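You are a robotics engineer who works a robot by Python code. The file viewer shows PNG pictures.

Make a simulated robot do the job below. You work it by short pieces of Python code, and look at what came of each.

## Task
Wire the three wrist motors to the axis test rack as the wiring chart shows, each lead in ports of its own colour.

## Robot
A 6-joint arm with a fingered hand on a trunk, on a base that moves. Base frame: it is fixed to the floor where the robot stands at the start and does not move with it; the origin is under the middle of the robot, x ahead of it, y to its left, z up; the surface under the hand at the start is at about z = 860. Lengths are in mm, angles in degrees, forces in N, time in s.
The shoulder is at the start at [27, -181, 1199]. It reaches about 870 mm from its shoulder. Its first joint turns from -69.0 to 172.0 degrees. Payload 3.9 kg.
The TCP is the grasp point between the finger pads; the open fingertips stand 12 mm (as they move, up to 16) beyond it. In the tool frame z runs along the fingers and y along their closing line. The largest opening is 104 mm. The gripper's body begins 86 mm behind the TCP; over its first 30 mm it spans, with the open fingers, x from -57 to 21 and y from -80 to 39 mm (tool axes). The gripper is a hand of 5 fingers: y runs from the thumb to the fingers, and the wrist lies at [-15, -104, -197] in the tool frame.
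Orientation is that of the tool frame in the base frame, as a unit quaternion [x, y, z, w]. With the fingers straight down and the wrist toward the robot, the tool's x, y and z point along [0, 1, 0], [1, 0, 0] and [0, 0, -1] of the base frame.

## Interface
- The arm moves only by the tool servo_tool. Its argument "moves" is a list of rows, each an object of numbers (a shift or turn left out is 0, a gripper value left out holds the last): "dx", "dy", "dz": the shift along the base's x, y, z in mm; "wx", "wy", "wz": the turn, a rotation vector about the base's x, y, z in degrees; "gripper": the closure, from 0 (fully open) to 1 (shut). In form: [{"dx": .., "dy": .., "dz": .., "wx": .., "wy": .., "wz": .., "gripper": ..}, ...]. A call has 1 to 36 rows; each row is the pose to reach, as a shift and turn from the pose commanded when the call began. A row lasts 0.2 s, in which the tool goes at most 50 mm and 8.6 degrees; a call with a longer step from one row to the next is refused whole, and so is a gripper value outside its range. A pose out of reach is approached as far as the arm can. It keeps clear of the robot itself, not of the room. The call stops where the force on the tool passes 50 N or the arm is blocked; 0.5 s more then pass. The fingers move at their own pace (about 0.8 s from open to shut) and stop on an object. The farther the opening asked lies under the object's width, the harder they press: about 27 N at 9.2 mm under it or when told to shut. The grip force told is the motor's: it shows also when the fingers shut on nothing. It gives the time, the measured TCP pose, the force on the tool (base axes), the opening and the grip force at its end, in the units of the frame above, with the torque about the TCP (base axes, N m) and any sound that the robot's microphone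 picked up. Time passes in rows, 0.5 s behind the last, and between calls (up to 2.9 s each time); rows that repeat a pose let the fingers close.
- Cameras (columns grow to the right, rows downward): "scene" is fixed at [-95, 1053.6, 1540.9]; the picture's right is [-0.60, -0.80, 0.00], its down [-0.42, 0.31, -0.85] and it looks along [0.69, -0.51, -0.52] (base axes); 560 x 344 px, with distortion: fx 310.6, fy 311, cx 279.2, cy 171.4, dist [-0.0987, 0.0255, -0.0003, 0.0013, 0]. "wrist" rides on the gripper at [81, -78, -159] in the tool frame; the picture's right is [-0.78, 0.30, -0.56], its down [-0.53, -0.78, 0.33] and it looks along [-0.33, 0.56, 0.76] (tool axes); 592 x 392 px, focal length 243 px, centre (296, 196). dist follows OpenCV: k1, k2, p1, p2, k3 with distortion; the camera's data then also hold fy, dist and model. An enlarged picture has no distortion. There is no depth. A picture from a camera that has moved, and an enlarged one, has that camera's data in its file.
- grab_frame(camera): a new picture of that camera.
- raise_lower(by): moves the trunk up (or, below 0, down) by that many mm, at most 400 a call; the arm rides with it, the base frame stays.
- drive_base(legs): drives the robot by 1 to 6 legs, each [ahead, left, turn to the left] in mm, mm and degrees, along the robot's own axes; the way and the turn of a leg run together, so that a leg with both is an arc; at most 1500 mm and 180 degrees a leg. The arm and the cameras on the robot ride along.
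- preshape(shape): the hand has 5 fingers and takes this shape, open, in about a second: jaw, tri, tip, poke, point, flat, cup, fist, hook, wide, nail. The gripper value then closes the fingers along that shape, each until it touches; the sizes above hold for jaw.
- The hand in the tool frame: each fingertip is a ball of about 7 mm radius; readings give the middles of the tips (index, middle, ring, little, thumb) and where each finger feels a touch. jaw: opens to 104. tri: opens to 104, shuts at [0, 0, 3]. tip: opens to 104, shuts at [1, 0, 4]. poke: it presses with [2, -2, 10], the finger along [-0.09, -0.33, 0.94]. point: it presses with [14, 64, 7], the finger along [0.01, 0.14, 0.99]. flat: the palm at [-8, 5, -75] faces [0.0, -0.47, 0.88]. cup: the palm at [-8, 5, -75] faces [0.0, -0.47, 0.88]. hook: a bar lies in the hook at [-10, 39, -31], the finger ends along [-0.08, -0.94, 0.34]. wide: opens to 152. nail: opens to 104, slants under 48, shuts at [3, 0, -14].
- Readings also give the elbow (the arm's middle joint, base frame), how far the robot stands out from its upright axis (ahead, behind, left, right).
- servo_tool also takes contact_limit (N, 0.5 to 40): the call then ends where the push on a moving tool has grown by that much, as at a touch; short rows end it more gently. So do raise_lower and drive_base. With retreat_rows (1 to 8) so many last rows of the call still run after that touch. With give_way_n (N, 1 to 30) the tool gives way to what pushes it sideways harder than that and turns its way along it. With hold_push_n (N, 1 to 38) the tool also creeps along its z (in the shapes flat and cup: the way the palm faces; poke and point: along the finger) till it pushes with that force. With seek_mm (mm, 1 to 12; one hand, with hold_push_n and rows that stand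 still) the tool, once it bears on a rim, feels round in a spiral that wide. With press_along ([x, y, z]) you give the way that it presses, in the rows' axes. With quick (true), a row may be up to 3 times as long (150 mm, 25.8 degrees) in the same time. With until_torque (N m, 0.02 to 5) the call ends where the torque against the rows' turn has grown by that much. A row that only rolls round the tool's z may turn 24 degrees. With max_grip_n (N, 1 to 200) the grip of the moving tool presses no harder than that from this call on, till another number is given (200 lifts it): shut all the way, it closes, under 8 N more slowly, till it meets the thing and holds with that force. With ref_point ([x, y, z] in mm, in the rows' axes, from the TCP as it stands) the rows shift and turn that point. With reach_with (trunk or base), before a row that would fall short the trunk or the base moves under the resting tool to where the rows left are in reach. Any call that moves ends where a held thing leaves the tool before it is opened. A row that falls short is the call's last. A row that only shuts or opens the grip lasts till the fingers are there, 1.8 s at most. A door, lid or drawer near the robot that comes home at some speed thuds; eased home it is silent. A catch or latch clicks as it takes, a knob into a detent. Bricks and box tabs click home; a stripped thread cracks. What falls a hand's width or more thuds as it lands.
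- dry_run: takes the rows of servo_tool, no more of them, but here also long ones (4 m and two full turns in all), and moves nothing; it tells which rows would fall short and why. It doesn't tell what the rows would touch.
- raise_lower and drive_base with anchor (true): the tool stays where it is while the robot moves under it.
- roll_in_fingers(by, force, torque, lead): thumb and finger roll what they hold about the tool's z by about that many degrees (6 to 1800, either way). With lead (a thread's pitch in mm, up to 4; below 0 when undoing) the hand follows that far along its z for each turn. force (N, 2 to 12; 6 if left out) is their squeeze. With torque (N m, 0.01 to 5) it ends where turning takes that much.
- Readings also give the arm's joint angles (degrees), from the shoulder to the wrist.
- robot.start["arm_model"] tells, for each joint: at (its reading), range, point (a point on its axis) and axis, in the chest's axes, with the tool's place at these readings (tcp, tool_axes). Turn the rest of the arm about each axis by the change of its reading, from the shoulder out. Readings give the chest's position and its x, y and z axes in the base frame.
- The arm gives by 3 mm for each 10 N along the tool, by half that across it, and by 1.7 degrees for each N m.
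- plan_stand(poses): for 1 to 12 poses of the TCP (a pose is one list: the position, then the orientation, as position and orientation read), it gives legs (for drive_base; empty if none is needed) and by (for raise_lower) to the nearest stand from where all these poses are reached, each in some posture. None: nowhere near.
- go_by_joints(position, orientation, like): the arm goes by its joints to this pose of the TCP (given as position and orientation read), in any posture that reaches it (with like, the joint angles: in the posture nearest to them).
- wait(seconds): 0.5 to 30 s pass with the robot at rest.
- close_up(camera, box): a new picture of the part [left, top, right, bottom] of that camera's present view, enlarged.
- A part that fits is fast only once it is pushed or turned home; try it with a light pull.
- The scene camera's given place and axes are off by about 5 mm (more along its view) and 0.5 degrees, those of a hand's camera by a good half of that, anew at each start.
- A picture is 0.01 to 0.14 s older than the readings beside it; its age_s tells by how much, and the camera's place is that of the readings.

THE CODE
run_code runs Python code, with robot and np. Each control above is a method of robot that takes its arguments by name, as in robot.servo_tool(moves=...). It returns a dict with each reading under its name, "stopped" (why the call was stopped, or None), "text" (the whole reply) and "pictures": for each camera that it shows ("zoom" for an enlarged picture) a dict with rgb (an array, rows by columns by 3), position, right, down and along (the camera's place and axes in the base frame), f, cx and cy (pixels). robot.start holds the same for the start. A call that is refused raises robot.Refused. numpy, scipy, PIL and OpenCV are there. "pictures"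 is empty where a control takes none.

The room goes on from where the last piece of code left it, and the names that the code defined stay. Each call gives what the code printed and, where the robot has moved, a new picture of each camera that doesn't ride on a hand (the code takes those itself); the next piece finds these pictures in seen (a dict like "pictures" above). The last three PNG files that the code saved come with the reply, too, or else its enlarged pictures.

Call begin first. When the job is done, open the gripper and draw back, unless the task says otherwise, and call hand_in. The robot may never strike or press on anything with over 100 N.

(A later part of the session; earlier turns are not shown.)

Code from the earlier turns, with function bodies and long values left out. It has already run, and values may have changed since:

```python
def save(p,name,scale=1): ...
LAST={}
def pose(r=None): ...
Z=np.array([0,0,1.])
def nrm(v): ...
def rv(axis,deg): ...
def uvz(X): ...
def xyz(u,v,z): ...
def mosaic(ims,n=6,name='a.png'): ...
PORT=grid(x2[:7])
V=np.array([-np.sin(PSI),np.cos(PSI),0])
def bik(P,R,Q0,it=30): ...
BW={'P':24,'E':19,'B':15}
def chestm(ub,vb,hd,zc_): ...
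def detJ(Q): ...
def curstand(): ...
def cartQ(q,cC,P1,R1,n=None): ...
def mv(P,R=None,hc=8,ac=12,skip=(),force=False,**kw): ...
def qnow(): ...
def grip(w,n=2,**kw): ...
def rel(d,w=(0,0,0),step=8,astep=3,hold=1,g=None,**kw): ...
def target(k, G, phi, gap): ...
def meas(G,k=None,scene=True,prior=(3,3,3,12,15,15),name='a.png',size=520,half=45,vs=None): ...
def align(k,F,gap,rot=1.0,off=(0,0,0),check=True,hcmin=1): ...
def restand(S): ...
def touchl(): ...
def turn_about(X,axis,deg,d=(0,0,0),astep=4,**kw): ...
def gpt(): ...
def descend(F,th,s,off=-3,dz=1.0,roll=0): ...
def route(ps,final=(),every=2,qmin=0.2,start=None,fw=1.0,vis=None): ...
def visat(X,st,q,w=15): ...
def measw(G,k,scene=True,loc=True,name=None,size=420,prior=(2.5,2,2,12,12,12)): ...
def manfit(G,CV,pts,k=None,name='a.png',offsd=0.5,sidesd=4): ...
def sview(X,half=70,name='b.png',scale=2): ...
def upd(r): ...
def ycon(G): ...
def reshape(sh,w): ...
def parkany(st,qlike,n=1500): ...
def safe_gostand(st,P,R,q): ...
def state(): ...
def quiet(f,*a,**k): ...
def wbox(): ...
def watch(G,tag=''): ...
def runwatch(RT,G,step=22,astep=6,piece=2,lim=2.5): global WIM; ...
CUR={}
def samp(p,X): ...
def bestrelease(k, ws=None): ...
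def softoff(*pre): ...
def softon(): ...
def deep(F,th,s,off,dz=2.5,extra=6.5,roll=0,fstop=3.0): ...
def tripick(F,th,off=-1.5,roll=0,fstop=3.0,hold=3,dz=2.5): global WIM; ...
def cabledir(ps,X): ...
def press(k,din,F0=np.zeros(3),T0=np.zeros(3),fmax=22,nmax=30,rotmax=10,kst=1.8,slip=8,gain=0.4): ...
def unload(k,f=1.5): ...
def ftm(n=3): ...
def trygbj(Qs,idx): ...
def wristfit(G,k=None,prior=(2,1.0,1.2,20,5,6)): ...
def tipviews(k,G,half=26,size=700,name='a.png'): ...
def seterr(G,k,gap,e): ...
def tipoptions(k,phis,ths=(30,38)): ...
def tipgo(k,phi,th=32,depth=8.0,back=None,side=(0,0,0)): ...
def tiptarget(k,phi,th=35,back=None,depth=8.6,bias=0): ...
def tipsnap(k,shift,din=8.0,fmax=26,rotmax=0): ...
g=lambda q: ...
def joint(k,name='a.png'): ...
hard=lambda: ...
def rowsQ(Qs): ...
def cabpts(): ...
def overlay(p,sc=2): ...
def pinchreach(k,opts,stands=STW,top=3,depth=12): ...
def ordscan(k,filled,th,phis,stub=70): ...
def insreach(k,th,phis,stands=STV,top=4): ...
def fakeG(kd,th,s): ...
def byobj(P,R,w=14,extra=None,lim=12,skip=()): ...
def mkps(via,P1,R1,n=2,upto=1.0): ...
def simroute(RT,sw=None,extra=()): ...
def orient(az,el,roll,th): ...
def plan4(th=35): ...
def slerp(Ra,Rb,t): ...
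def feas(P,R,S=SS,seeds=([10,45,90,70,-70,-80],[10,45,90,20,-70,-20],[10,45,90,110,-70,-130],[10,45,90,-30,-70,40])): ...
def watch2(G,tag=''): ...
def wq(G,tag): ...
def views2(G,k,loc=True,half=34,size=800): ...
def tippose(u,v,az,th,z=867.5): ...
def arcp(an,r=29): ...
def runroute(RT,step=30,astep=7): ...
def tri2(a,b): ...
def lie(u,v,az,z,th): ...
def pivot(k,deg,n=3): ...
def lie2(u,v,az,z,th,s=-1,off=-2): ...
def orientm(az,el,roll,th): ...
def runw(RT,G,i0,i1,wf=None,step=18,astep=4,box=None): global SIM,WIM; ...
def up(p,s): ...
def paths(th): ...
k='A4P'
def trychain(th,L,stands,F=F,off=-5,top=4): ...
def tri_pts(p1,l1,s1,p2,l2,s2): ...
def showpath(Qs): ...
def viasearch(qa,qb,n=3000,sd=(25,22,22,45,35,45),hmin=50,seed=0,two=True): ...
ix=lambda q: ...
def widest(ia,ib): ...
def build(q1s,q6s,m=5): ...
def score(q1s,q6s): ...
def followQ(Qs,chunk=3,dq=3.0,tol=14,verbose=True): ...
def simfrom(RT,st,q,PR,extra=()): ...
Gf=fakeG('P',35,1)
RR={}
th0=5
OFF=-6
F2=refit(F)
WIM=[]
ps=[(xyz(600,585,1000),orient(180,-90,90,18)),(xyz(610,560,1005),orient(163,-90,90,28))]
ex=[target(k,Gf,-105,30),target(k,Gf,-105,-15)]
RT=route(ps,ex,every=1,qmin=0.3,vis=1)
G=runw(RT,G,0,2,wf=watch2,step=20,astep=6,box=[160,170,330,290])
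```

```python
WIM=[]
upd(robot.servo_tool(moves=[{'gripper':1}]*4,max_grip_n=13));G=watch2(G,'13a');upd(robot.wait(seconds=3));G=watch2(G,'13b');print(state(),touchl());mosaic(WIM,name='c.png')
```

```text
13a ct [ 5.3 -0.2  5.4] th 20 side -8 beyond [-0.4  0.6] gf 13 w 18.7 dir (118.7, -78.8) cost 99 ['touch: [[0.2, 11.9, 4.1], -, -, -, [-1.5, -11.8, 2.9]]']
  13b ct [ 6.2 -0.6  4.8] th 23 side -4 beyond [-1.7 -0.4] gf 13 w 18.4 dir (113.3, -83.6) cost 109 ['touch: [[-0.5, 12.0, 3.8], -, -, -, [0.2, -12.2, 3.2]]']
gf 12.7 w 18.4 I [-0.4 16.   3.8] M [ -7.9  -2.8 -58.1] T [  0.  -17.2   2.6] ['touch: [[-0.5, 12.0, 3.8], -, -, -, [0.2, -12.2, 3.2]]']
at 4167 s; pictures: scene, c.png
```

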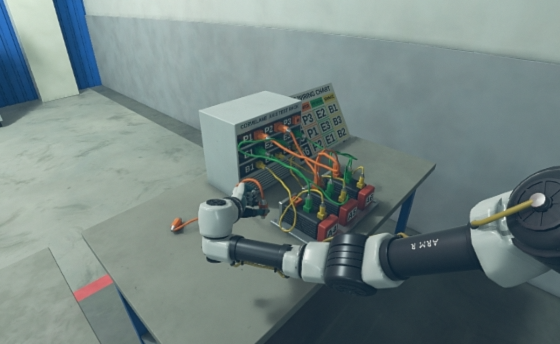

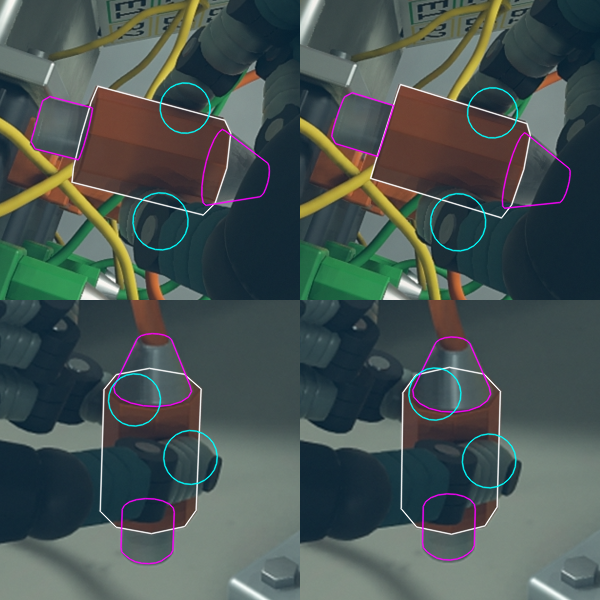

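```python
WIM=[]
upd(robot.servo_tool(moves=[{'gripper':1}]*3,max_grip_n=8))
P0,R0_=pose();yh=nrm(R0_[:,1]*[1,1,0]);sg=1 if (rv(yh,5)@R0_[:,2])[2]<R0_[2,2] else -1
turn_about(gpt()+R0_[:,2]*1.0,yh,sg*15,astep=3);upd(robot.wait(seconds=1.5))
G=watch2(dict(G,Rt=rv([0,1,0],-8)@G['Rt']),'t');print(state(),touchl(),qnow())
upd(robot.servo_tool(moves=[{'gripper':1}]*4,max_grip_n=27));G=watch2(G,'27');print(state(),touchl());mosaic(WIM,name='c.png')
p=robot.close_up(camera='scene',box=[160,160,330,290])['pictures']['zoom'];save(p,'a.png',2)
```

```text
t ct [5.5 0.  6.2] th 32 side -5 beyond [-0.4 -0.5] gf 8 w 18.8 dir (98.0, -78.3) cost 44 ['touch: [[-0.2, 11.5, 3.1], -, -, -, [0.4, -11.4, 2.6]]']
gf 7.5 w 18.8 I [ 0.3 16.5  3.3] M [ -7.9  -2.8 -58.1] T [ -0.1 -16.5   3.2] ['touch: [[-0.2, 11.5, 3.1], -, -, -, [0.4, -11.4, 2.6]]'] [ 24.7  35.2  64.3 -25.9 -90.5  26. ]
  27 ct [ 5.6 -0.2  4.9] th 34 side -4 beyond [-2.3 -1.2] gf 26 w 17.0 dir (96.8, -80.4) cost 53 ['touch: [[0.3, 12.0, 2.6], -, -, -, [-0.2, -11.4, 2.5]]']
gf 26.4 w 17.0 I [ 0.5 15.7  4.3] M [ -7.8  -2.6 -59.6] T [  0.6 -16.2   3. ] ['touch: [[0.3, 12.0, 2.6], -, -, -, [-0.2, -11.4, 2.5]]']
at 4172 s; pictures: scene, c.png, a.png
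```

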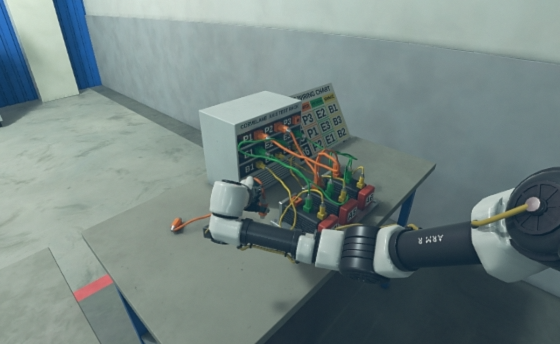

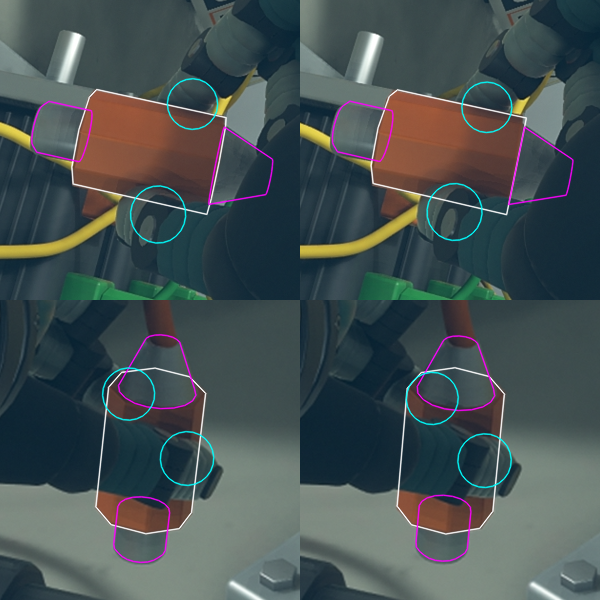

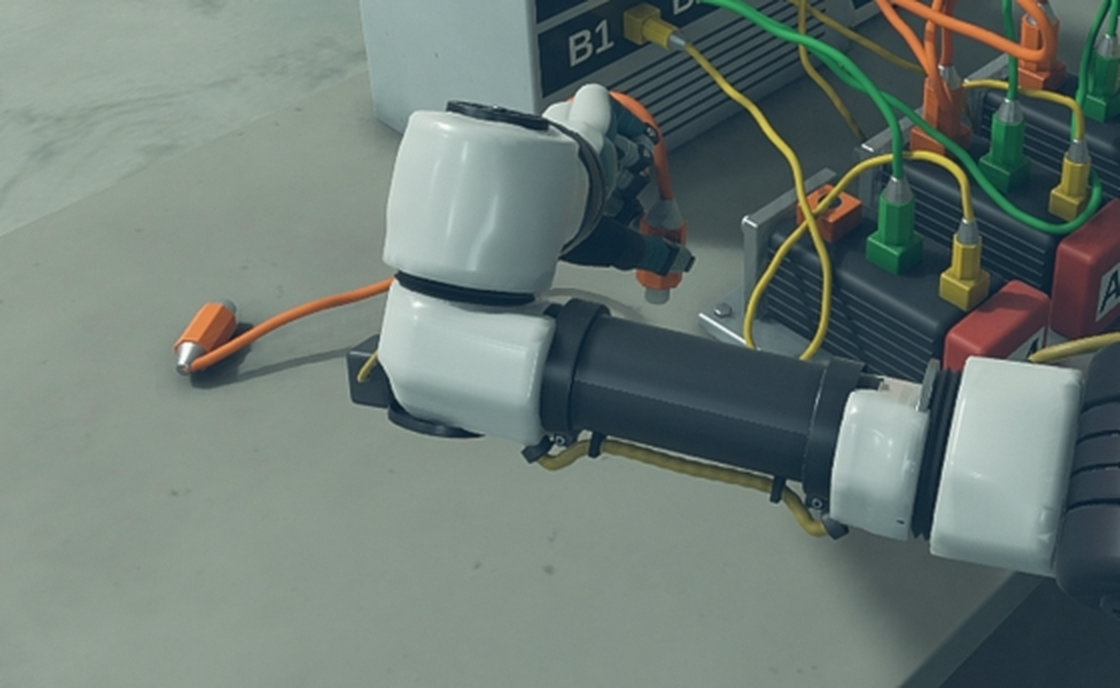

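```python
phi=-108;softoff('A4B','A4E')
P1,R1=target(k,G,phi,28)
for S_ in ((-110,800,42,1340),(-110,725,42,1340),(-160,750,42,1340),(-150,700,42,1340)):
    cC=chestm(*S_);c,C=cC;Pn,Rn=pose();Q,e=bik((C.T@(Pn-c))[None],(C.T@Rn)[None],qnow()[None],40)
    Q1=cartQ(Q[0],cC,P1,R1) if e[0]<1 else None
    print(S_,e.round(1),Q[0].round(),None if Q1 is None else (Q1[-1].round(),detJ(Q1)[1].min().round(2),visat(PORT[k]+Z*10,np.array(S_,float),Q1[-1])))
quiet(restand,np.array([-110,740,42,1340.]));print(curstand())
r=mv(P1+V*45,R1,step=12,astep=4,hc=3);print(r['stopped'],uvz(LAST['force']),state())
G=measw(G,k,True,name='c.png',size=600,prior=(3,2,3,12,15,15))
p=sview(PORT[k]+Z*40+V*30,42,'a.png')
```

```text
(-110, 800, 42, 1340) [0.2] [ 26.  35.  62. -26. -89.  26.] (array([ 13.,  49.,  61., -19., -83.,  29.]), np.float64(0.23), False)
(-110, 725, 42, 1340) [0.] [ 34.  26.  56. -36. -90.  26.] (array([ 21.,  40.,  61., -29., -87.,  26.]), np.float64(0.27), True)
(-160, 750, 42, 1340) [0.] [ 46.  28.  33. -39. -78.  29.] (array([ 36.,  39.,  37., -36., -73.,  27.]), np.float64(0.17), True)
(-150, 700, 42, 1340) [0.1] [ 48.  23.  32. -43. -81.  31.] (array([ 36.,  35.,  42., -39., -79.,  27.]), np.float64(0.17), True)
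(np.float64(-107.8488331372239), np.float64(740.0301069489939), np.float64(42.19130625796306), 1342.8)
None [ 0.7 -0.1 -1.2] gf 27.0 w 15.1 I [-0.5 16.5  3.7] M [ -7.7  -1.7 -59. ] T [ -2.  -16.6   2.2]
  loc [] tcp shift [0. 0. 0.] sd [9. 9. 9.] rms 0.00
in hand c [ 5.1 -0.4  5.6] theta 35.9 side -7.5 | sd [0.1 0.4 0.6 1.9 0.4 0.4] cost 62
  tip-port uvz [-2.6 45.1 28.8] axis [  -6.   -1. -100.] tilt 3.7
    off [-0.2  0.6 -0.7]
at 4177 s; pictures: scene, c.png, a.png
```

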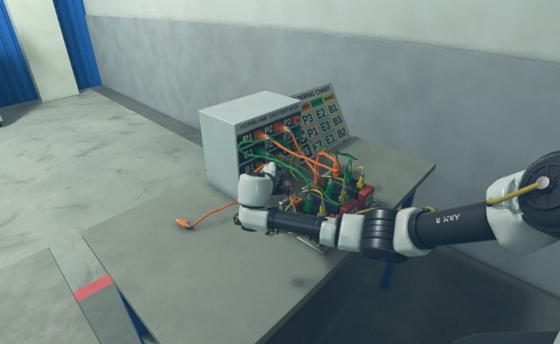

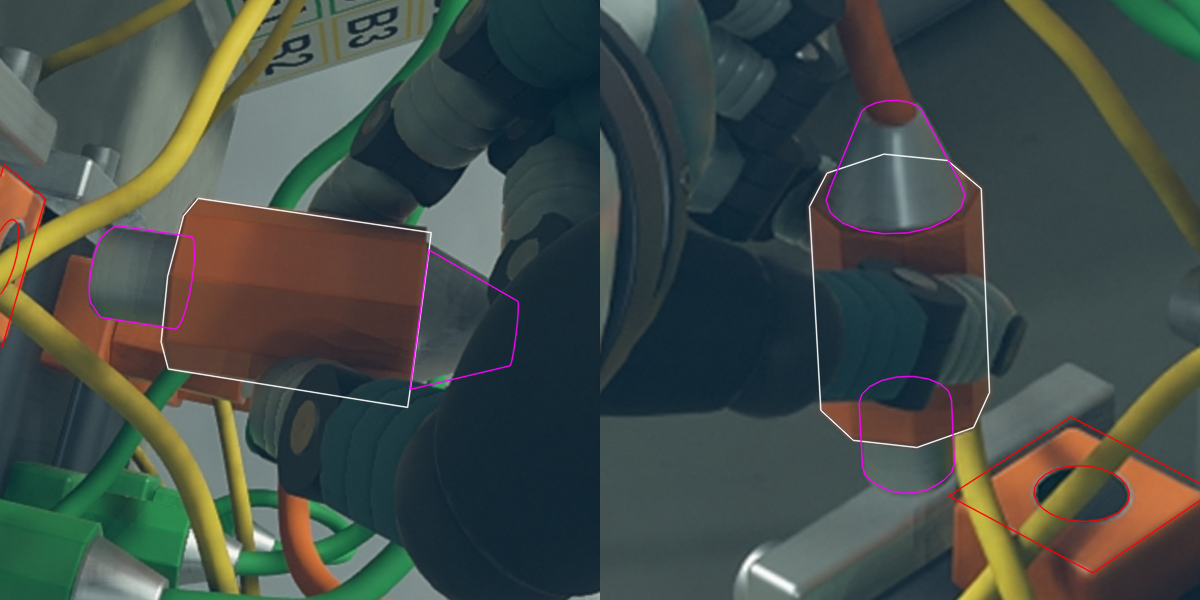

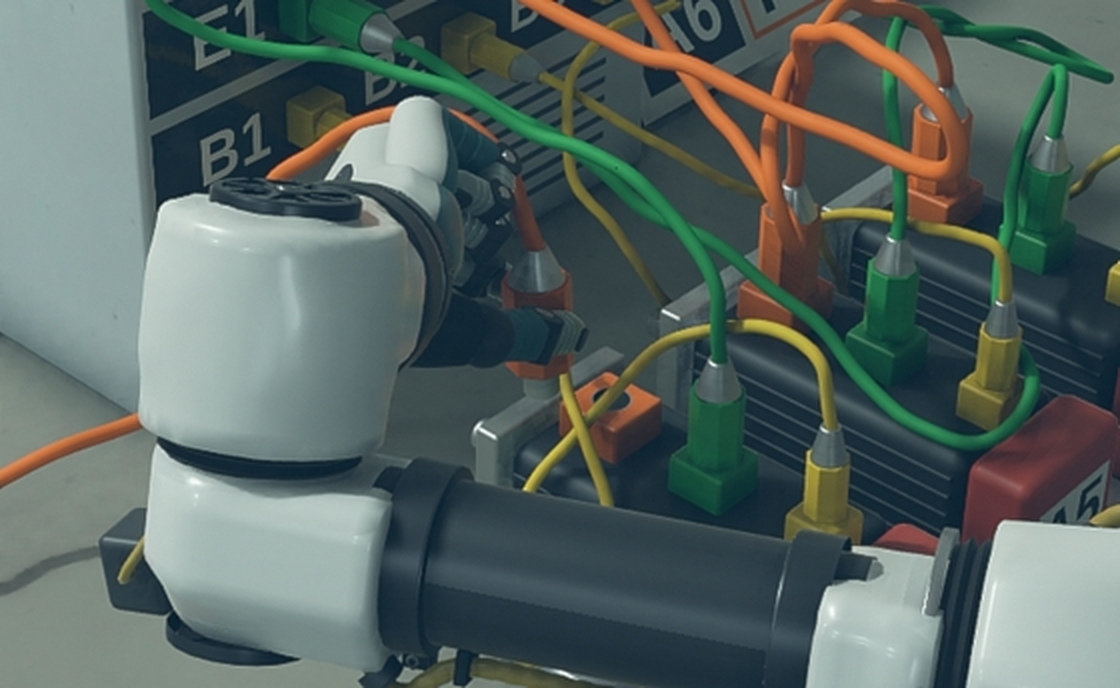

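```python
r=align(k,G,26,off=(4,-3,0),hcmin=-2);print(r['stopped'],uvz(r['mean force']),state())
G=measw(G,k,True,loc=False,name='c.png',size=600,prior=(3,2,3,12,15,15))
r=align(k,G,6,off=(4,-2,0),hcmin=-2);print(r['stopped'],uvz(r['mean force']),state(),touchl())
G,CV=views2(G,k,loc=False,half=42)
```

```text
align turn 3.7 shift [  4.2 -48.5  -2.7] | home: hand (16.5, 'plugA4E', 10) arm 99 mg 30 sv 0.25
None [ 0.5 -0.2 -0.8] gf 27.3 w 15.1 I [-0.5 16.5  3.7] M [ -7.7  -1.7 -59. ] T [ -2.  -16.6   2.2]
in hand c [ 4.9 -0.3  5.7] theta 36.7 side -6.9 | sd [0.1 0.3 0.6 1.9 0.5 0.4] cost 83
  tip-port uvz [ 4.1 -4.1 25.1] axis [  -0.   -2. -100.] tilt 1.0
    off [ 1.   0.6 -0.2]
  align turn 1.0 shift [ -0.1   1.5 -19. ] | home: hand (16.9, 'plugA4E', 10) arm 99 mg 32 sv 0.25
None [-0.2 -0.5 -0.6] gf 27.2 w 15.1 I [-0.5 16.5  3.7] M [ -7.7  -1.7 -59. ] T [ -2.  -16.6   2.2] ['touch: [[0.2, 12.6, 4.2], -, -, -, [-0.9, -10.7, 2.7]]']
  view 0 {'top': [762.0, 457.0], 'base': [627.0, 436.0], 'face': [289.0, 383.0], 'tip': [170.0, 364.0]} port [ 99. 393.]
  view 1 {'top': [411.0, 93.0], 'base': [407.0, 208.0], 'face': [397.0, 494.0], 'tip': [393.0, 595.0]} port [406. 670.]
  predicted gap 6.1 err [ 4.4 -2.8  0. ]
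at 4181 s; pictures: scene, c.png, a.png
```

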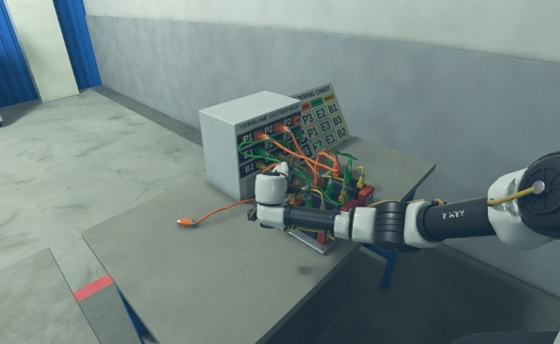

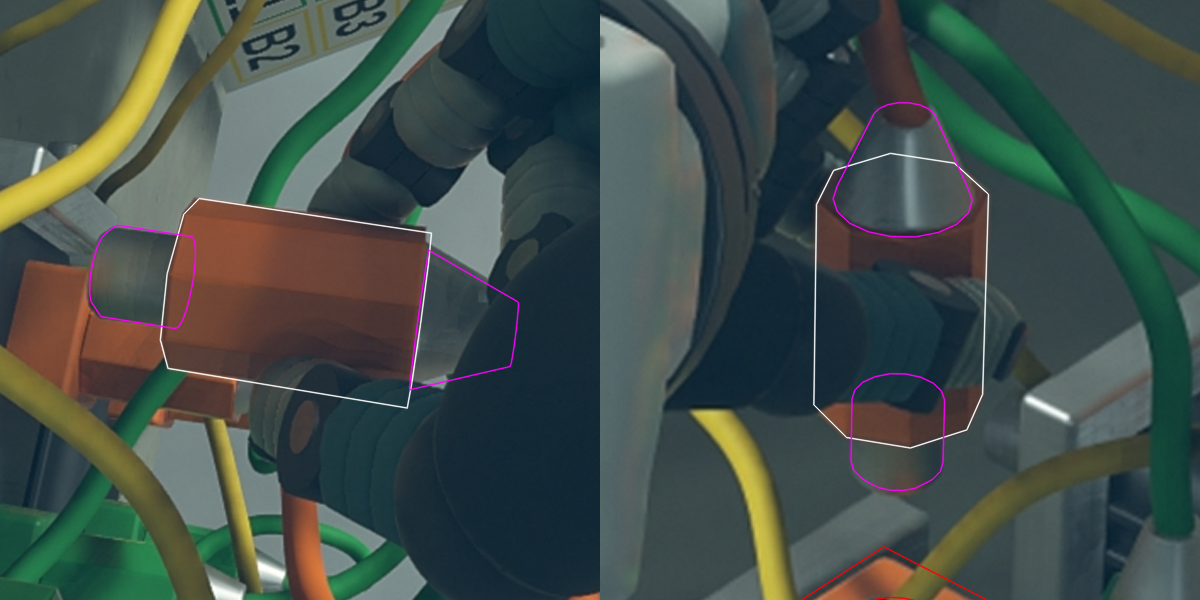

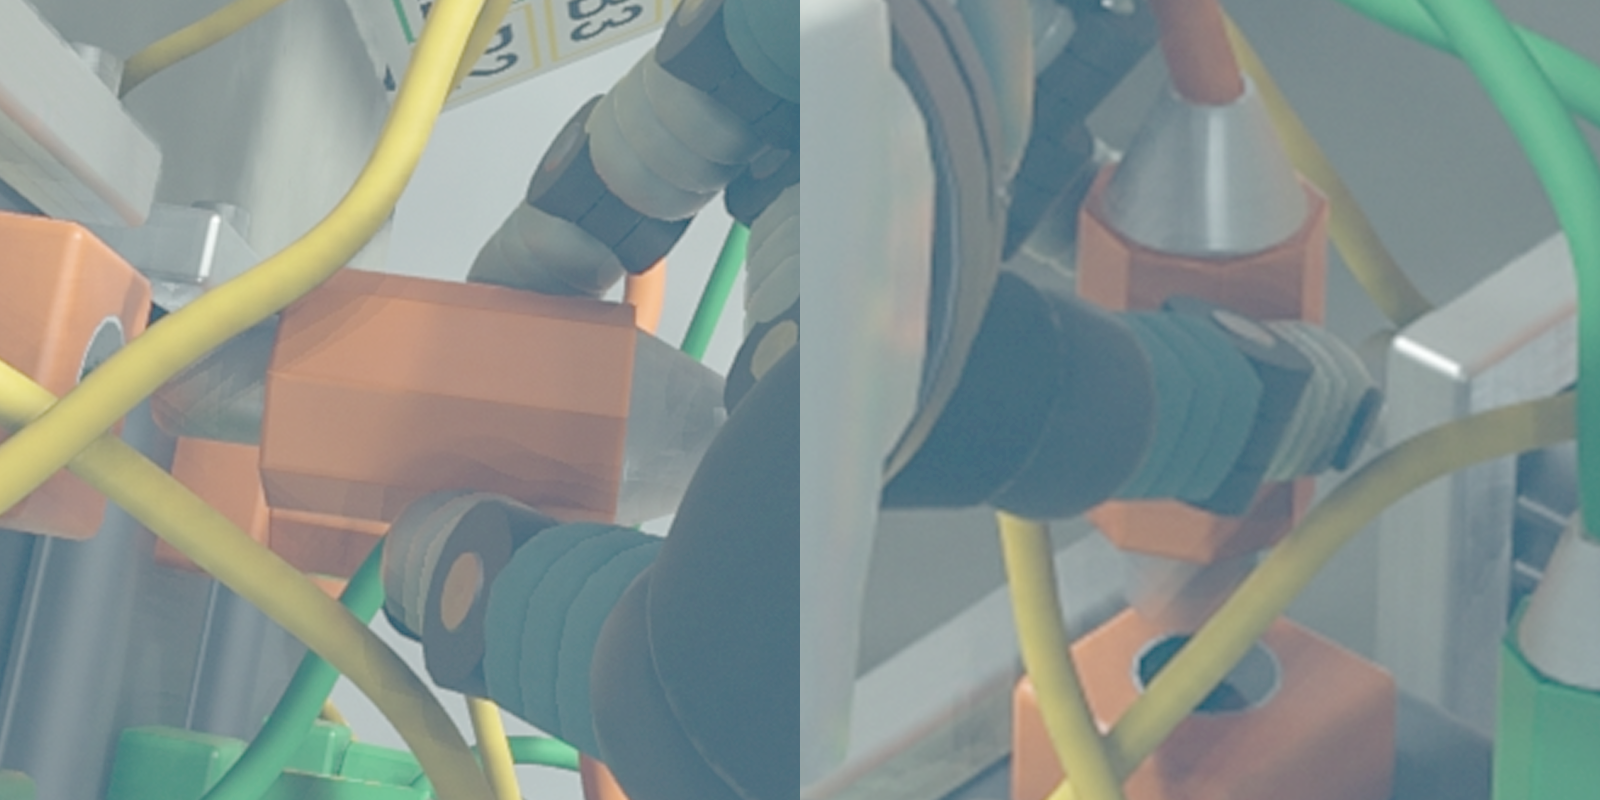

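```python
G=manfit(G,CV,[(0,'tip',166,368,0.8),(0,'face',285,385,0.5),(0,'base',630,436,0.6),(1,'top',409,88,0.5),(1,'base',405,205,0.6),(1,'face',397,495,0.6),(1,'tip',391,595,0.5)],k,sidesd=20,offsd=1.0,name=None)
r=align(k,G,3.5,hcmin=-2);print(r['stopped'],uvz(r['mean force']),state(),touchl())
G,CV=views2(G,k,loc=False,half=42)
```

```text
in hand c [ 5.1 -0.7  5.2] theta 36.3 side -7.7 | sd [1.  0.9 0.9 0.7 0.8] cost 1
  tip-port uvz [ 4.  -2.1  6.5] axis [  -1.    1. -100.] tilt 1.0
   res [ 0.2 -0.   0.5  0.1 -0.5 -0.1  0.   0.2  0.  -0.1 -0.3 -0.1  0.2  0.3] off [ 0.1 -0.2  0.4]
  align turn 1.0 shift [-4.5  2.7 -3. ] | home: hand (14.0, 'plugA4E', 10) arm 100 mg 32 sv 0.25
None [ 0.3  0.1 -0.5] gf 26.7 w 15.1 I [-0.5 16.5  3.7] M [ -7.7  -1.7 -59. ] T [ -2.  -16.6   2.2] ['touch: [[-0.3, 13.2, 3.8], -, -, -, [-1.2, -11.8, 3.1]]']
  view 0 {'top': [763.0, 453.0], 'base': [627.0, 433.0], 'face': [289.0, 384.0], 'tip': [169.0, 366.0]} port [138. 345.]
  view 1 {'top': [412.0, 95.0], 'base': [407.0, 209.0], 'face': [396.0, 494.0], 'tip': [393.0, 594.0]} port [381. 616.]
  predicted gap 3.9 err [-1.8  0.4  0. ]
at 4182 s; pictures: scene, a.png
```

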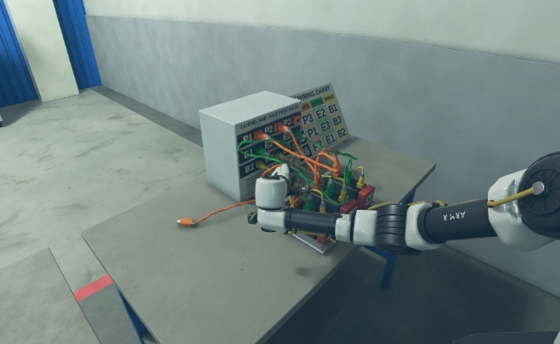

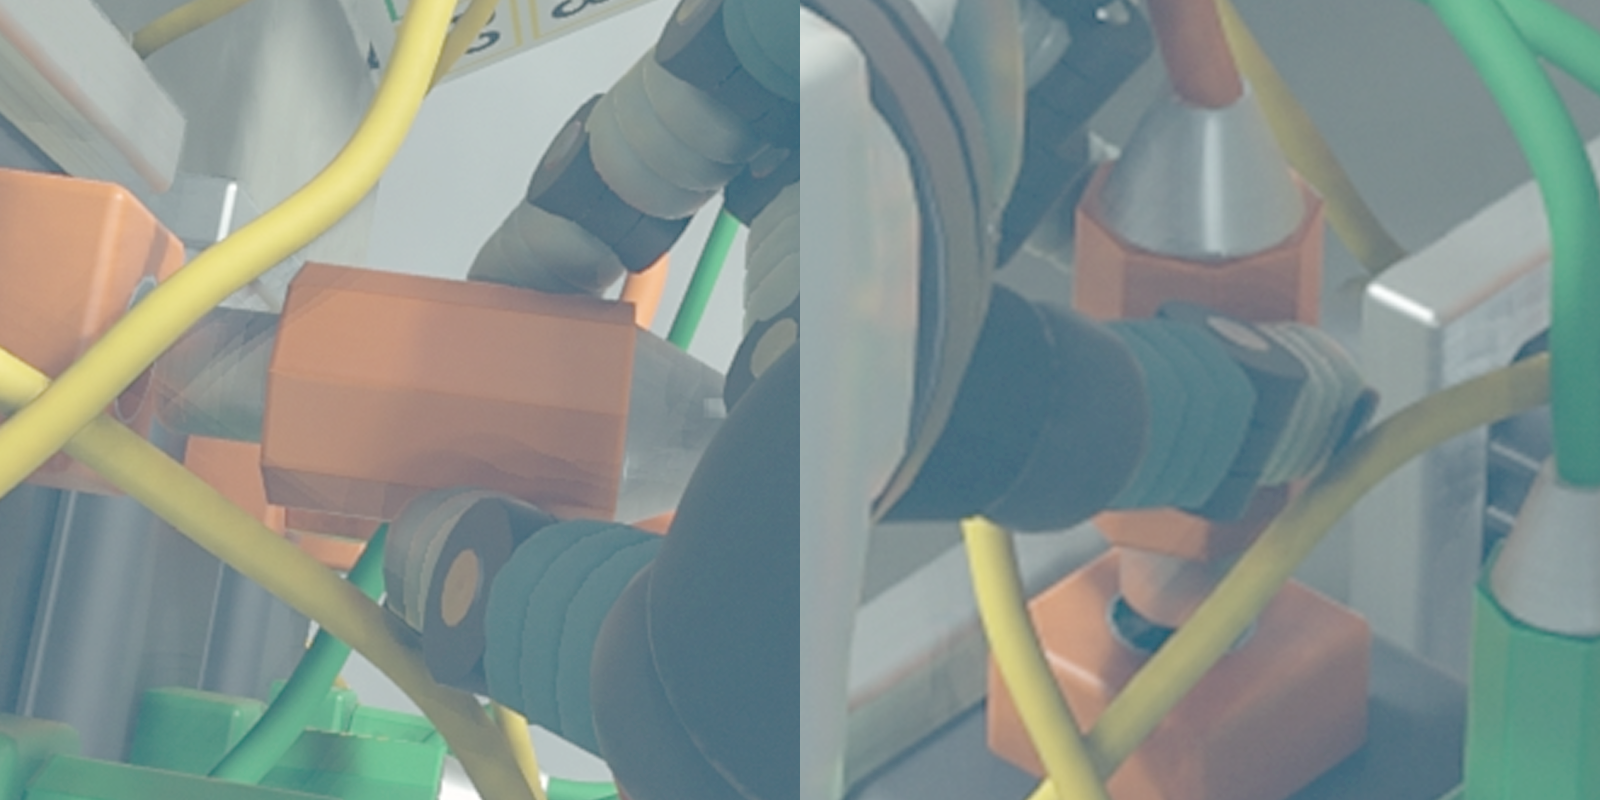

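```python
G=manfit(G,CV,[(0,'tip',166,368,0.5),(0,'face',286,385,0.5),(0,'base',629,434,0.6),(1,'top',406,92,0.5),(1,'base',403,207,0.6),(1,'face',394,494,0.6),(1,'tip',388,594,0.5)],k,sidesd=20,offsd=1.0,name=None)
de,F0,T0=enter(k,G,frim=4.0);print(de,touchl())
G_,CV=views2(G,k,loc=False,half=42)
```

```text
in hand c [ 5.5 -1.1  4.6] theta 36.1 side -8.2 | sd [1.  0.9 0.9 0.7 0.8] cost 0
  tip-port uvz [-1.9  1.2  4.4] axis [  -0.    0. -100.] tilt 0.4
   res [ 0.2  0.   0.2  0.  -0.2 -0.1  0.1  0.1 -0.1 -0.  -0.3 -0.   0.2  0.2] off [ 0.2 -0.2  0.4]
  base [ 0.  -0.3 -0.7]
  -1.0 in -0.8 Fax -0.3 Fy -0.0 Fa -0.3 gf 27 w 15.0 x [-0.5 -7.7 -2.1] 
   0.5 in  0.3 Fax  0.3 Fy  0.1 Fa -0.2 gf 27 w 15.0 x [-0.5 -7.7 -2.1] 
   2.0 in  1.4 Fax  0.9 Fy -0.4 Fa -0.3 gf 27 w 15.0 x [-0.5 -7.7 -2.1] 
   3.5 in  2.2 Fax  2.1 Fy -0.2 Fa -1.1 gf 27 w 15.0 x [-0.5 -7.7 -3.1] 
   4.4 in  2.2 Fax  3.5 Fy -0.1 Fa -1.1 gf 27 w 14.4 x [-0.5 -7.7 -3.1] 
   5.3 in  2.5 Fax  4.5 Fy -0.1 Fa -0.8 gf 28 w 14.4 x [-0.5 -7.7 -3.1] 
2.5062500000000005 ['touch: [[-0.8, 13.3, 4.1], -, -, -, [-1.1, -11.3, 2.9]]']
  view 0 {'top': [763.0, 451.0], 'base': [627.0, 432.0], 'face': [288.0, 384.0], 'tip': [169.0, 367.0]} port [219. 391.]
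  view 1 {'top': [411.0, 95.0], 'base': [407.0, 209.0], 'face': [397.0, 494.0], 'tip': [393.0, 594.0]} port [419. 549.]
  predicted gap -5.3 err [1.4 2.3 0. ]
at 4189 s; pictures: scene, a.png
```

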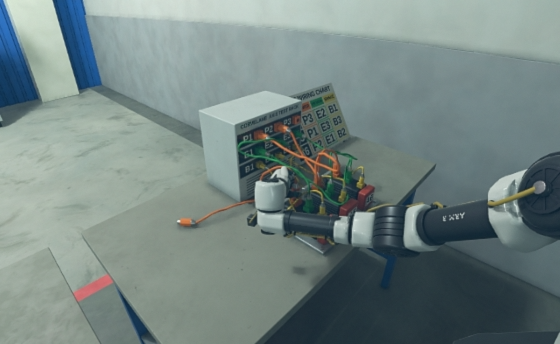

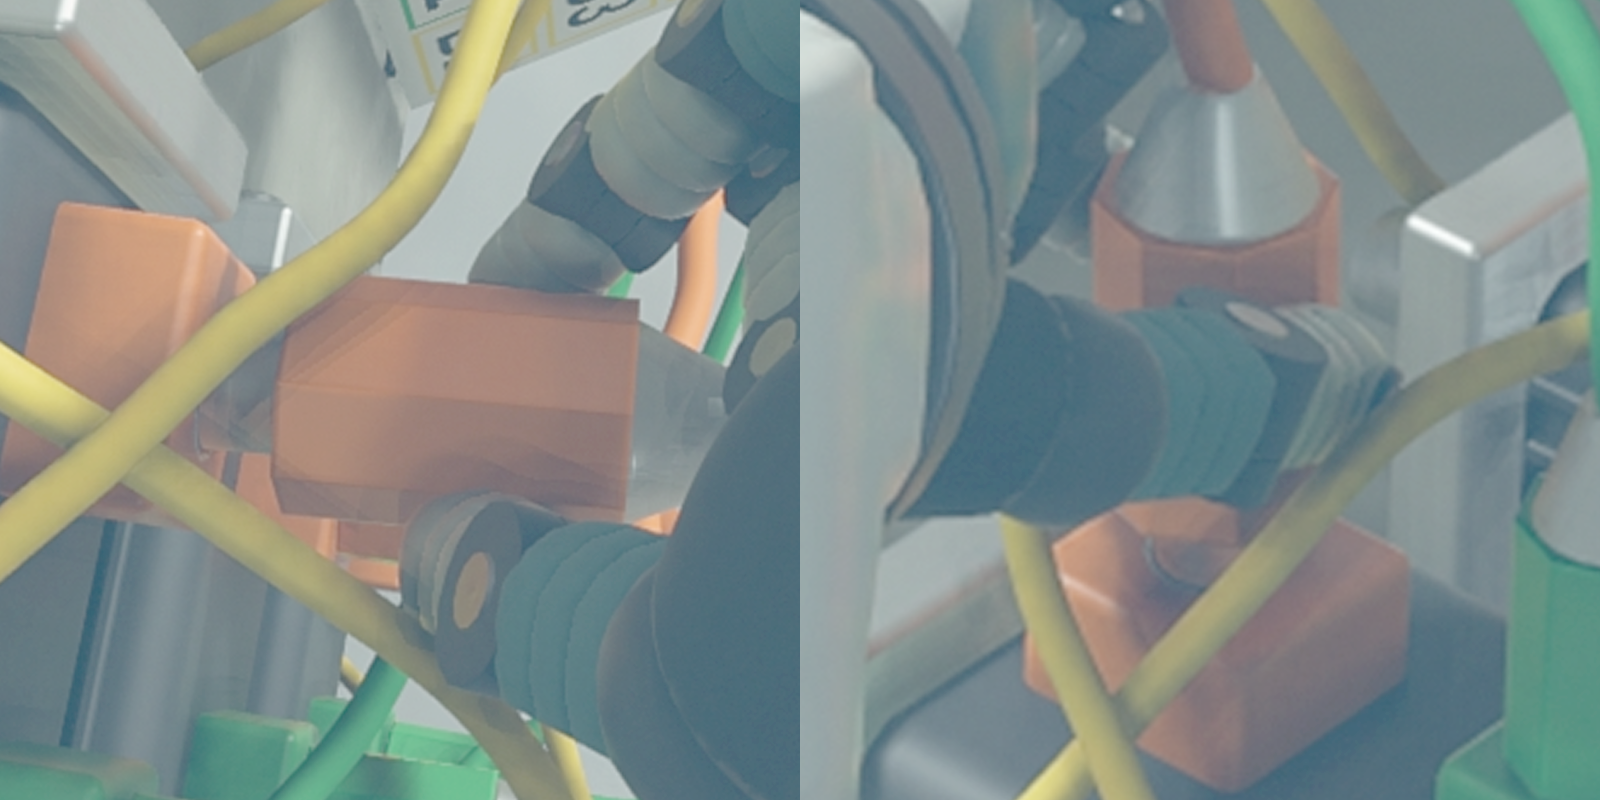

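```python
snap=press3(k,F0,T0,fmax=20,nhi=3,nmax=16,gain=0.45,ymax=8);print(snap,touchl())
G_,CV=views2(G,k,loc=False,half=42)
```

```text
1.2 (-2.1) Fax  4.7 Fy  0.2 Fa -1.2 | Fe y  0.2 a -1.1 | y  0.0 gf 27 w 14.4 x [-0.5 -3.1] 
   2.4 (-1.1) Fax  4.9 Fy -0.1 Fa -1.1 | Fe y -0.1 a -0.7 | y  0.0 gf 27 w 14.4 x [-0.5 -3.1] 
   3.6 ( 0.3) Fax  4.6 Fy  0.2 Fa -0.8 | Fe y  0.3 a -0.1 | y  0.0 gf 27 w 14.4 x [-0.5 -3.1] 
   4.8 ( 0.8) Fax  5.6 Fy -0.4 Fa -1.0 | Fe y -0.5 a -0.8 | y  0.0 gf 27 w 14.4 x [-0.5 -4.5] 
   6.0 ( 1.0) Fax  7.0 Fy  0.5 Fa -0.7 | Fe y  0.2 a -0.9 | y -0.2 gf 27 w 14.4 x [-0.5 -4.5] 
   7.2 ( 1.3) Fax  8.3 Fy  1.0 Fa -1.0 | Fe y -0.3 a -0.7 | y -0.2 gf 27 w 14.3 x [-0.5 -4.5] 
   8.4 ( 2.0) Fax  8.9 Fy  0.6 Fa -0.7 | Fe y -1.1 a -0.1 | y -0.2 gf 27 w 14.3 x [-0.5 -4.5] 
   9.6 ( 2.1) Fax 10.4 Fy  0.7 Fa -0.7 | Fe y -0.6 a -0.9 | y -0.6 gf 27 w 14.3 x [-0.5 -5.1] 
  10.8 ( 2.4) Fax 11.8 Fy  1.3 Fa -1.2 | Fe y -1.8 a -1.5 | y -0.8 gf 27 w 14.3 x [-0.5 -5.1] 
  12.0 ( 2.3) Fax 13.6 Fy  2.5 Fa -1.0 | Fe y  0.1 a -1.0 | y -1.5 gf 27 w 14.4 x [-0.5 -4.8] 
  13.2 ( 3.2) Fax 13.9 Fy  1.7 Fa -1.2 | Fe y -1.7 a -0.9 | y -1.5 gf 28 w 14.4 x [-0.5 -4.8] 
  14.4 ( 3.9) Fax 14.8 Fy  2.4 Fa -0.7 | Fe y -1.8 a -0.8 | y -2.1 gf 27 w 14.3 x [-0.1 -6.4] 
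  15.6 ( 4.7) Fax 15.3 Fy  2.6 Fa -0.9 | Fe y -1.4 a -0.4 | y -2.7 gf 27 w 13.8 x [-0.1 -6.4] 
  16.8 ( 5.0) Fax 16.5 Fy  2.9 Fa -0.8 | Fe y -2.5 a -1.0 | y -3.2 gf 28 w 13.8 x [-0.1 -6.9] 
  17.3 ( 5.3) Fax 16.8 Fy  3.3 Fa -1.1 | Fe y -1.0 a  0.1 | y -4.1 gf 28 w 13.7 x [-0.1 -7.9] 
  18.5 ( 6.2) Fax 17.2 Fy  3.7 Fa -1.2 | Fe y -2.6 a -0.4 | y -4.3 gf 28 w 13.7 x [-0.1 -7.9] 
False ['touch: [[-0.9, 15.2, 4.1], -, -, -, [-6.5, -8.4, 1.5]]']
  view 0 {'top': [763.0, 451.0], 'base': [627.0, 432.0], 'face': [288.0, 384.0], 'tip': [169.0, 367.0]} port [291. 391.]
  view 1 {'top': [413.0, 100.0], 'base': [408.0, 212.0], 'face': [396.0, 492.0], 'tip': [392.0, 591.0]} port [404. 490.]
  predicted gap -13.3 err [0.8 0.5 0. ]
at 4218 s; pictures: scene, a.png
```

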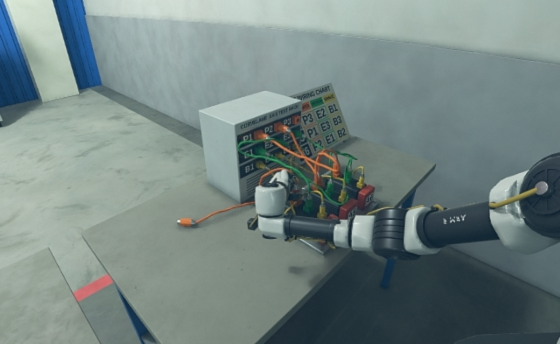

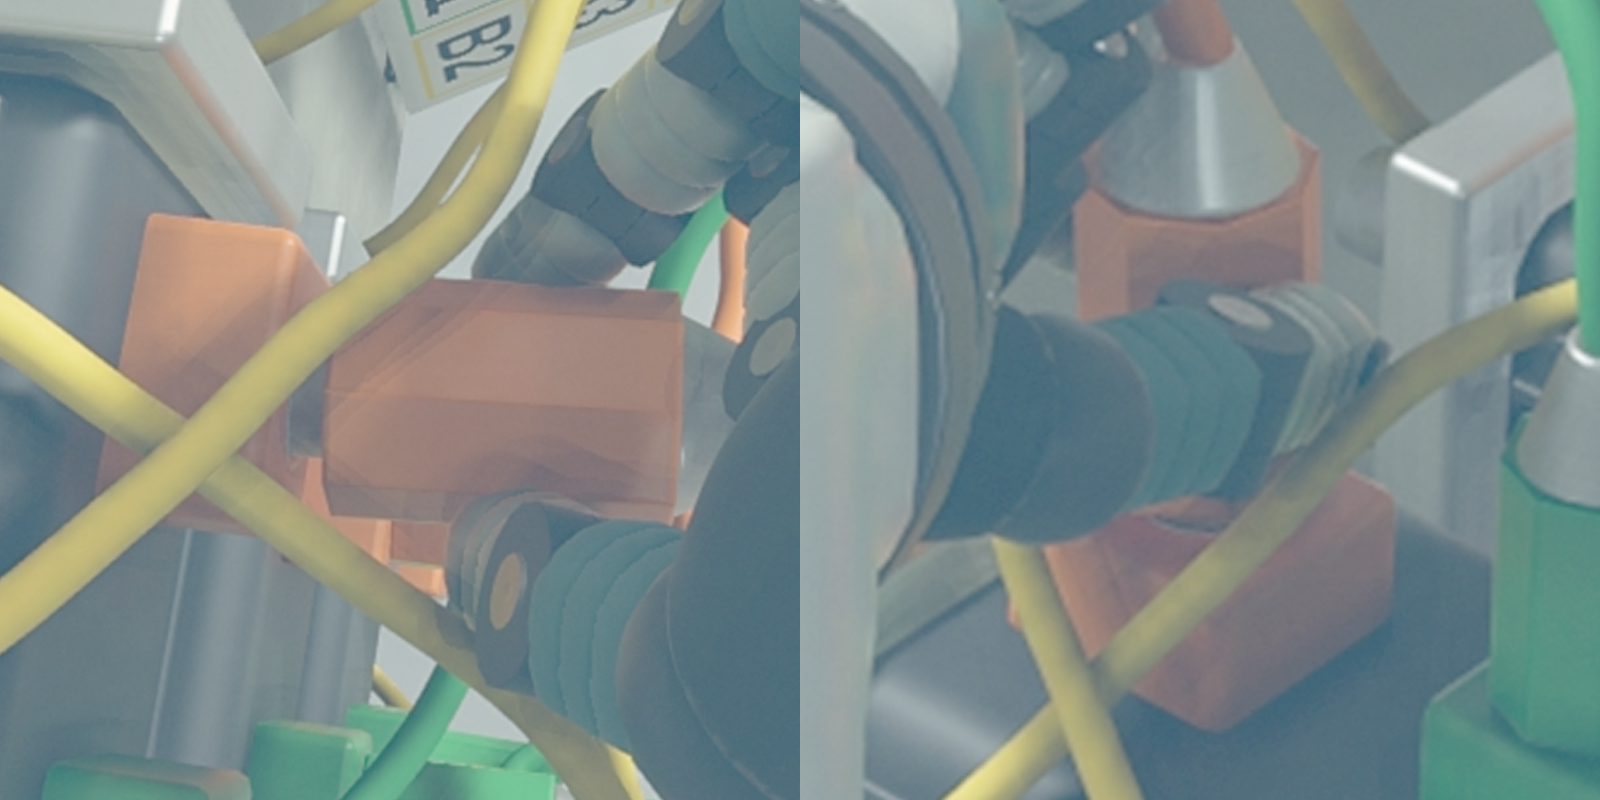

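```python
r=rel(Z*5,step=3,hold=2);print(uvz(r['mean force']),state())
P0,R0_=pose();y=nrm(R0_[:,1]*[1,1,0]);a_=np.cross(Z,y);sg=1 if (rv(a_,5)@Z)@y<0 else -1
for i in range(2):
    turn_about(PORT[k]-Z*4,a_,sg*2.0,astep=2);Fm,M,Fe,snd=fm(k,F0,T0);print('Fy %.1f Fe y %.1f Fz %.1f'%(Fm@y,Fe@y,Fm[2]),state())
snap=press3(k,F0,T0,fmax=21,nhi=4,nmax=14,gain=0.35,ymax=4);print(snap,touchl())
G_,CV=views2(G,k,loc=False,half=42)
```

```text
[ 4.5 -0.2 10.9] gf 26.9 w 13.7 I [-0.1 17.6  4.6] M [ -7.7  -1.7 -59. ] T [ -6.8 -13.4   2.9]
Fy 4.8 Fe y 1.7 Fz 10.3 gf 26.9 w 13.7 I [-0.1 17.6  4.6] M [ -7.7  -1.7 -59. ] T [ -5.7 -13.4   1.9]
Fy 4.1 Fe y 1.5 Fz 10.2 gf 27.0 w 13.7 I [-0.1 17.6  4.6] M [ -7.7  -1.7 -59. ] T [ -5.7 -13.4   1.9]
   1.2 (-6.3) Fax 10.5 Fy  4.4 Fa -0.3 | Fe y  1.8 a -1.3 | y  0.3 gf 27 w 13.7 x [-0.1 -5.7] 
   1.7 (-5.8) Fax 10.5 Fy  3.6 Fa -0.9 | Fe y  1.5 a -1.1 | y  1.0 gf 27 w 13.7 x [-0.1 -5.7] ['heard: snap']
   2.9 (-4.5) Fax 10.3 Fy  2.8 Fa -0.9 | Fe y  1.2 a -0.5 | y  1.6 gf 27 w 13.6 x [-0.1 -6.7] 
   4.1 (-3.2) Fax 10.3 Fy  1.5 Fa -1.5 | Fe y  0.6 a -1.8 | y  2.1 gf 27 w 13.6 x [-0.1 -6.7] 
   5.3 (-3.8) Fax 12.8 Fy  0.6 Fa -1.6 | Fe y -1.0 a -1.5 | y  2.3 gf 27 w 13.6 x [-0.1 -6.7] 
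   5.7 (-3.5) Fax 12.9 Fy  1.3 Fa -1.0 | Fe y -0.0 a -0.4 | y  2.0 gf 27 w 13.6 x [-0.1 -6.7] 
   6.1 (-3.1) Fax 12.9 Fy  1.2 Fa -1.0 | Fe y -1.9 a  0.6 | y  2.0 gf 26 w 13.6 x [-0.1 -6.7] 
   6.5 (-3.7) Fax 14.2 Fy  1.6 Fa -1.3 | Fe y -0.9 a  0.5 | y  1.5 gf 27 w 13.6 x [-0.1 -6.7] 
True ['touch: [[-0.9, 15.1, 3.4], -, -, -, [-5.7, -8.0, 1.9]]']
  view 0 {'top': [763.0, 451.0], 'base': [627.0, 432.0], 'face': [288.0, 384.0], 'tip': [169.0, 367.0]} port [344. 390.]
  view 1 {'top': [426.0, 113.0], 'base': [416.0, 220.0], 'face': [392.0, 488.0], 'tip': [383.0, 582.0]} port [406. 435.]
  predicted gap -18.6 err [0.9 1.8 0. ]
at 4239 s; pictures: scene, a.png
```

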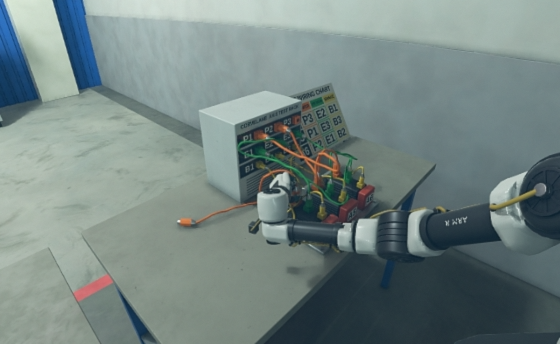

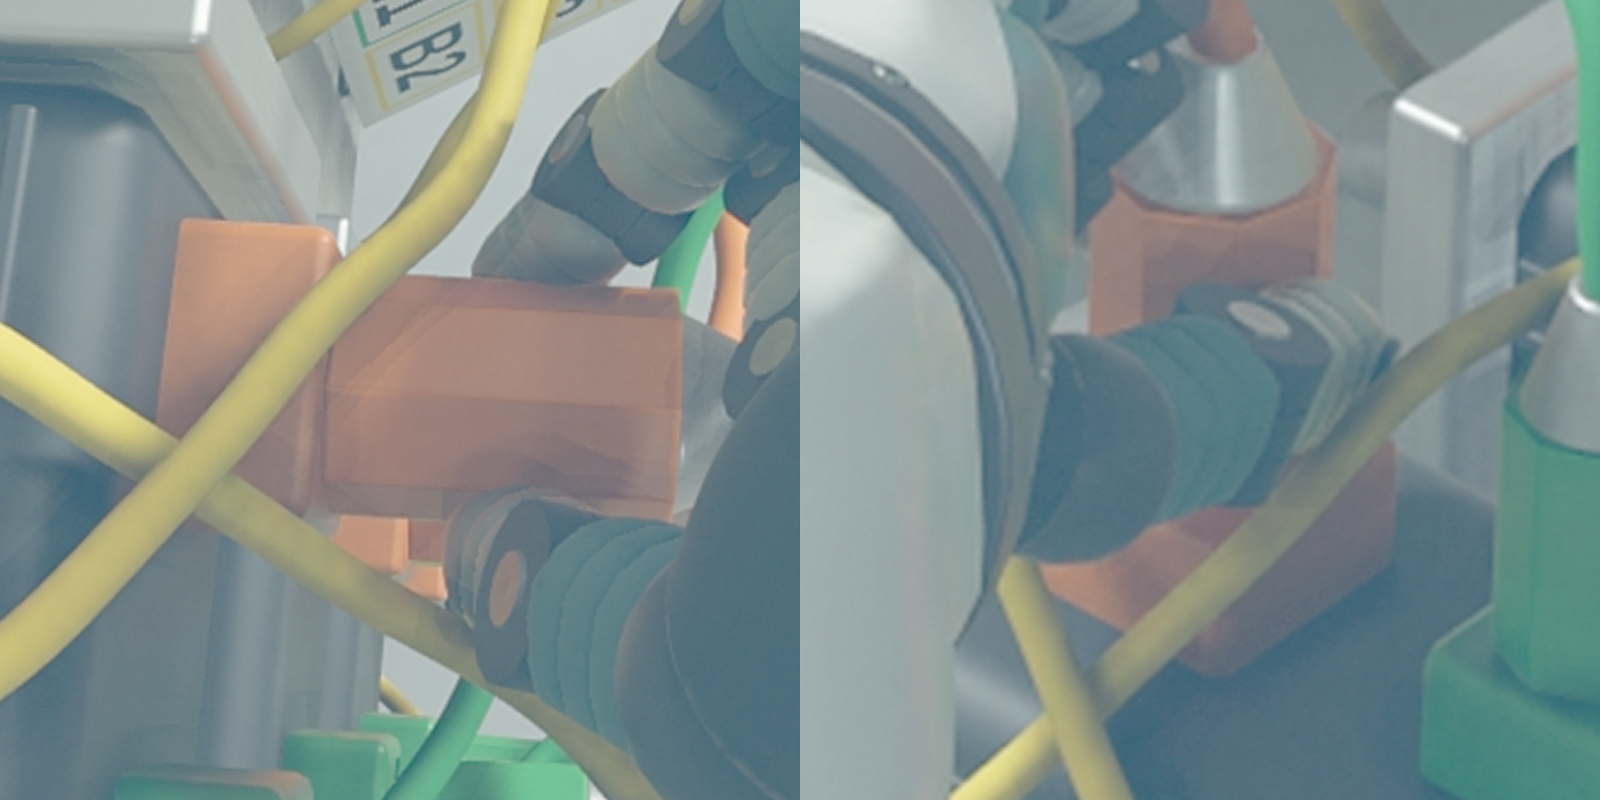

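```python
ok=letgo(k,F0,T0);print(ok,state())
G_,CV=views2(G,k,loc=False,half=42,size=600)
p=sview(PORT[k]+xyz(80,130,0),60,'b.png')
```

```text
unloaded [ 1.2  0.6 -0.2] gf 27.1 w 13.3 I [ 0.8 16.8  5. ] M [ -7.7  -1.7 -59. ] T [ -5.3 -14.2   2. ]
  pull: cmd 3.0 moved [0.5 0.8 0.1] F [ 1.2  0.4 -3.7]
  pull held True
  re-pressed [ 1.3 -0.3  8.2]
  unloaded [-0.6  1.1  1. ] gf 27.1 w 13.1 I [ 1.2 18.3  4.8] M [ -7.7  -1.7 -59. ] T [ -4.6 -13.2   2.6]
  open [0.7 0.  1.1] []
True gf 0.1 w 33.9 I [-0.2 22.8  3.9] M [ -8.4  -4.  -47.9] T [  0.4 -24.9   3. ]
  view 0 {'top': [572.0, 338.0], 'base': [471.0, 324.0], 'face': [216.0, 288.0], 'tip': [127.0, 276.0]} port [234. 289.]
  view 1 {'top': [319.0, 82.0], 'base': [312.0, 163.0], 'face': [294.0, 367.0], 'tip': [288.0, 438.0]} port [299. 348.]
  predicted gap -15.3 err [0.5 1.2 0. ]
at 4260 s; pictures: scene, a.png, b.png
```

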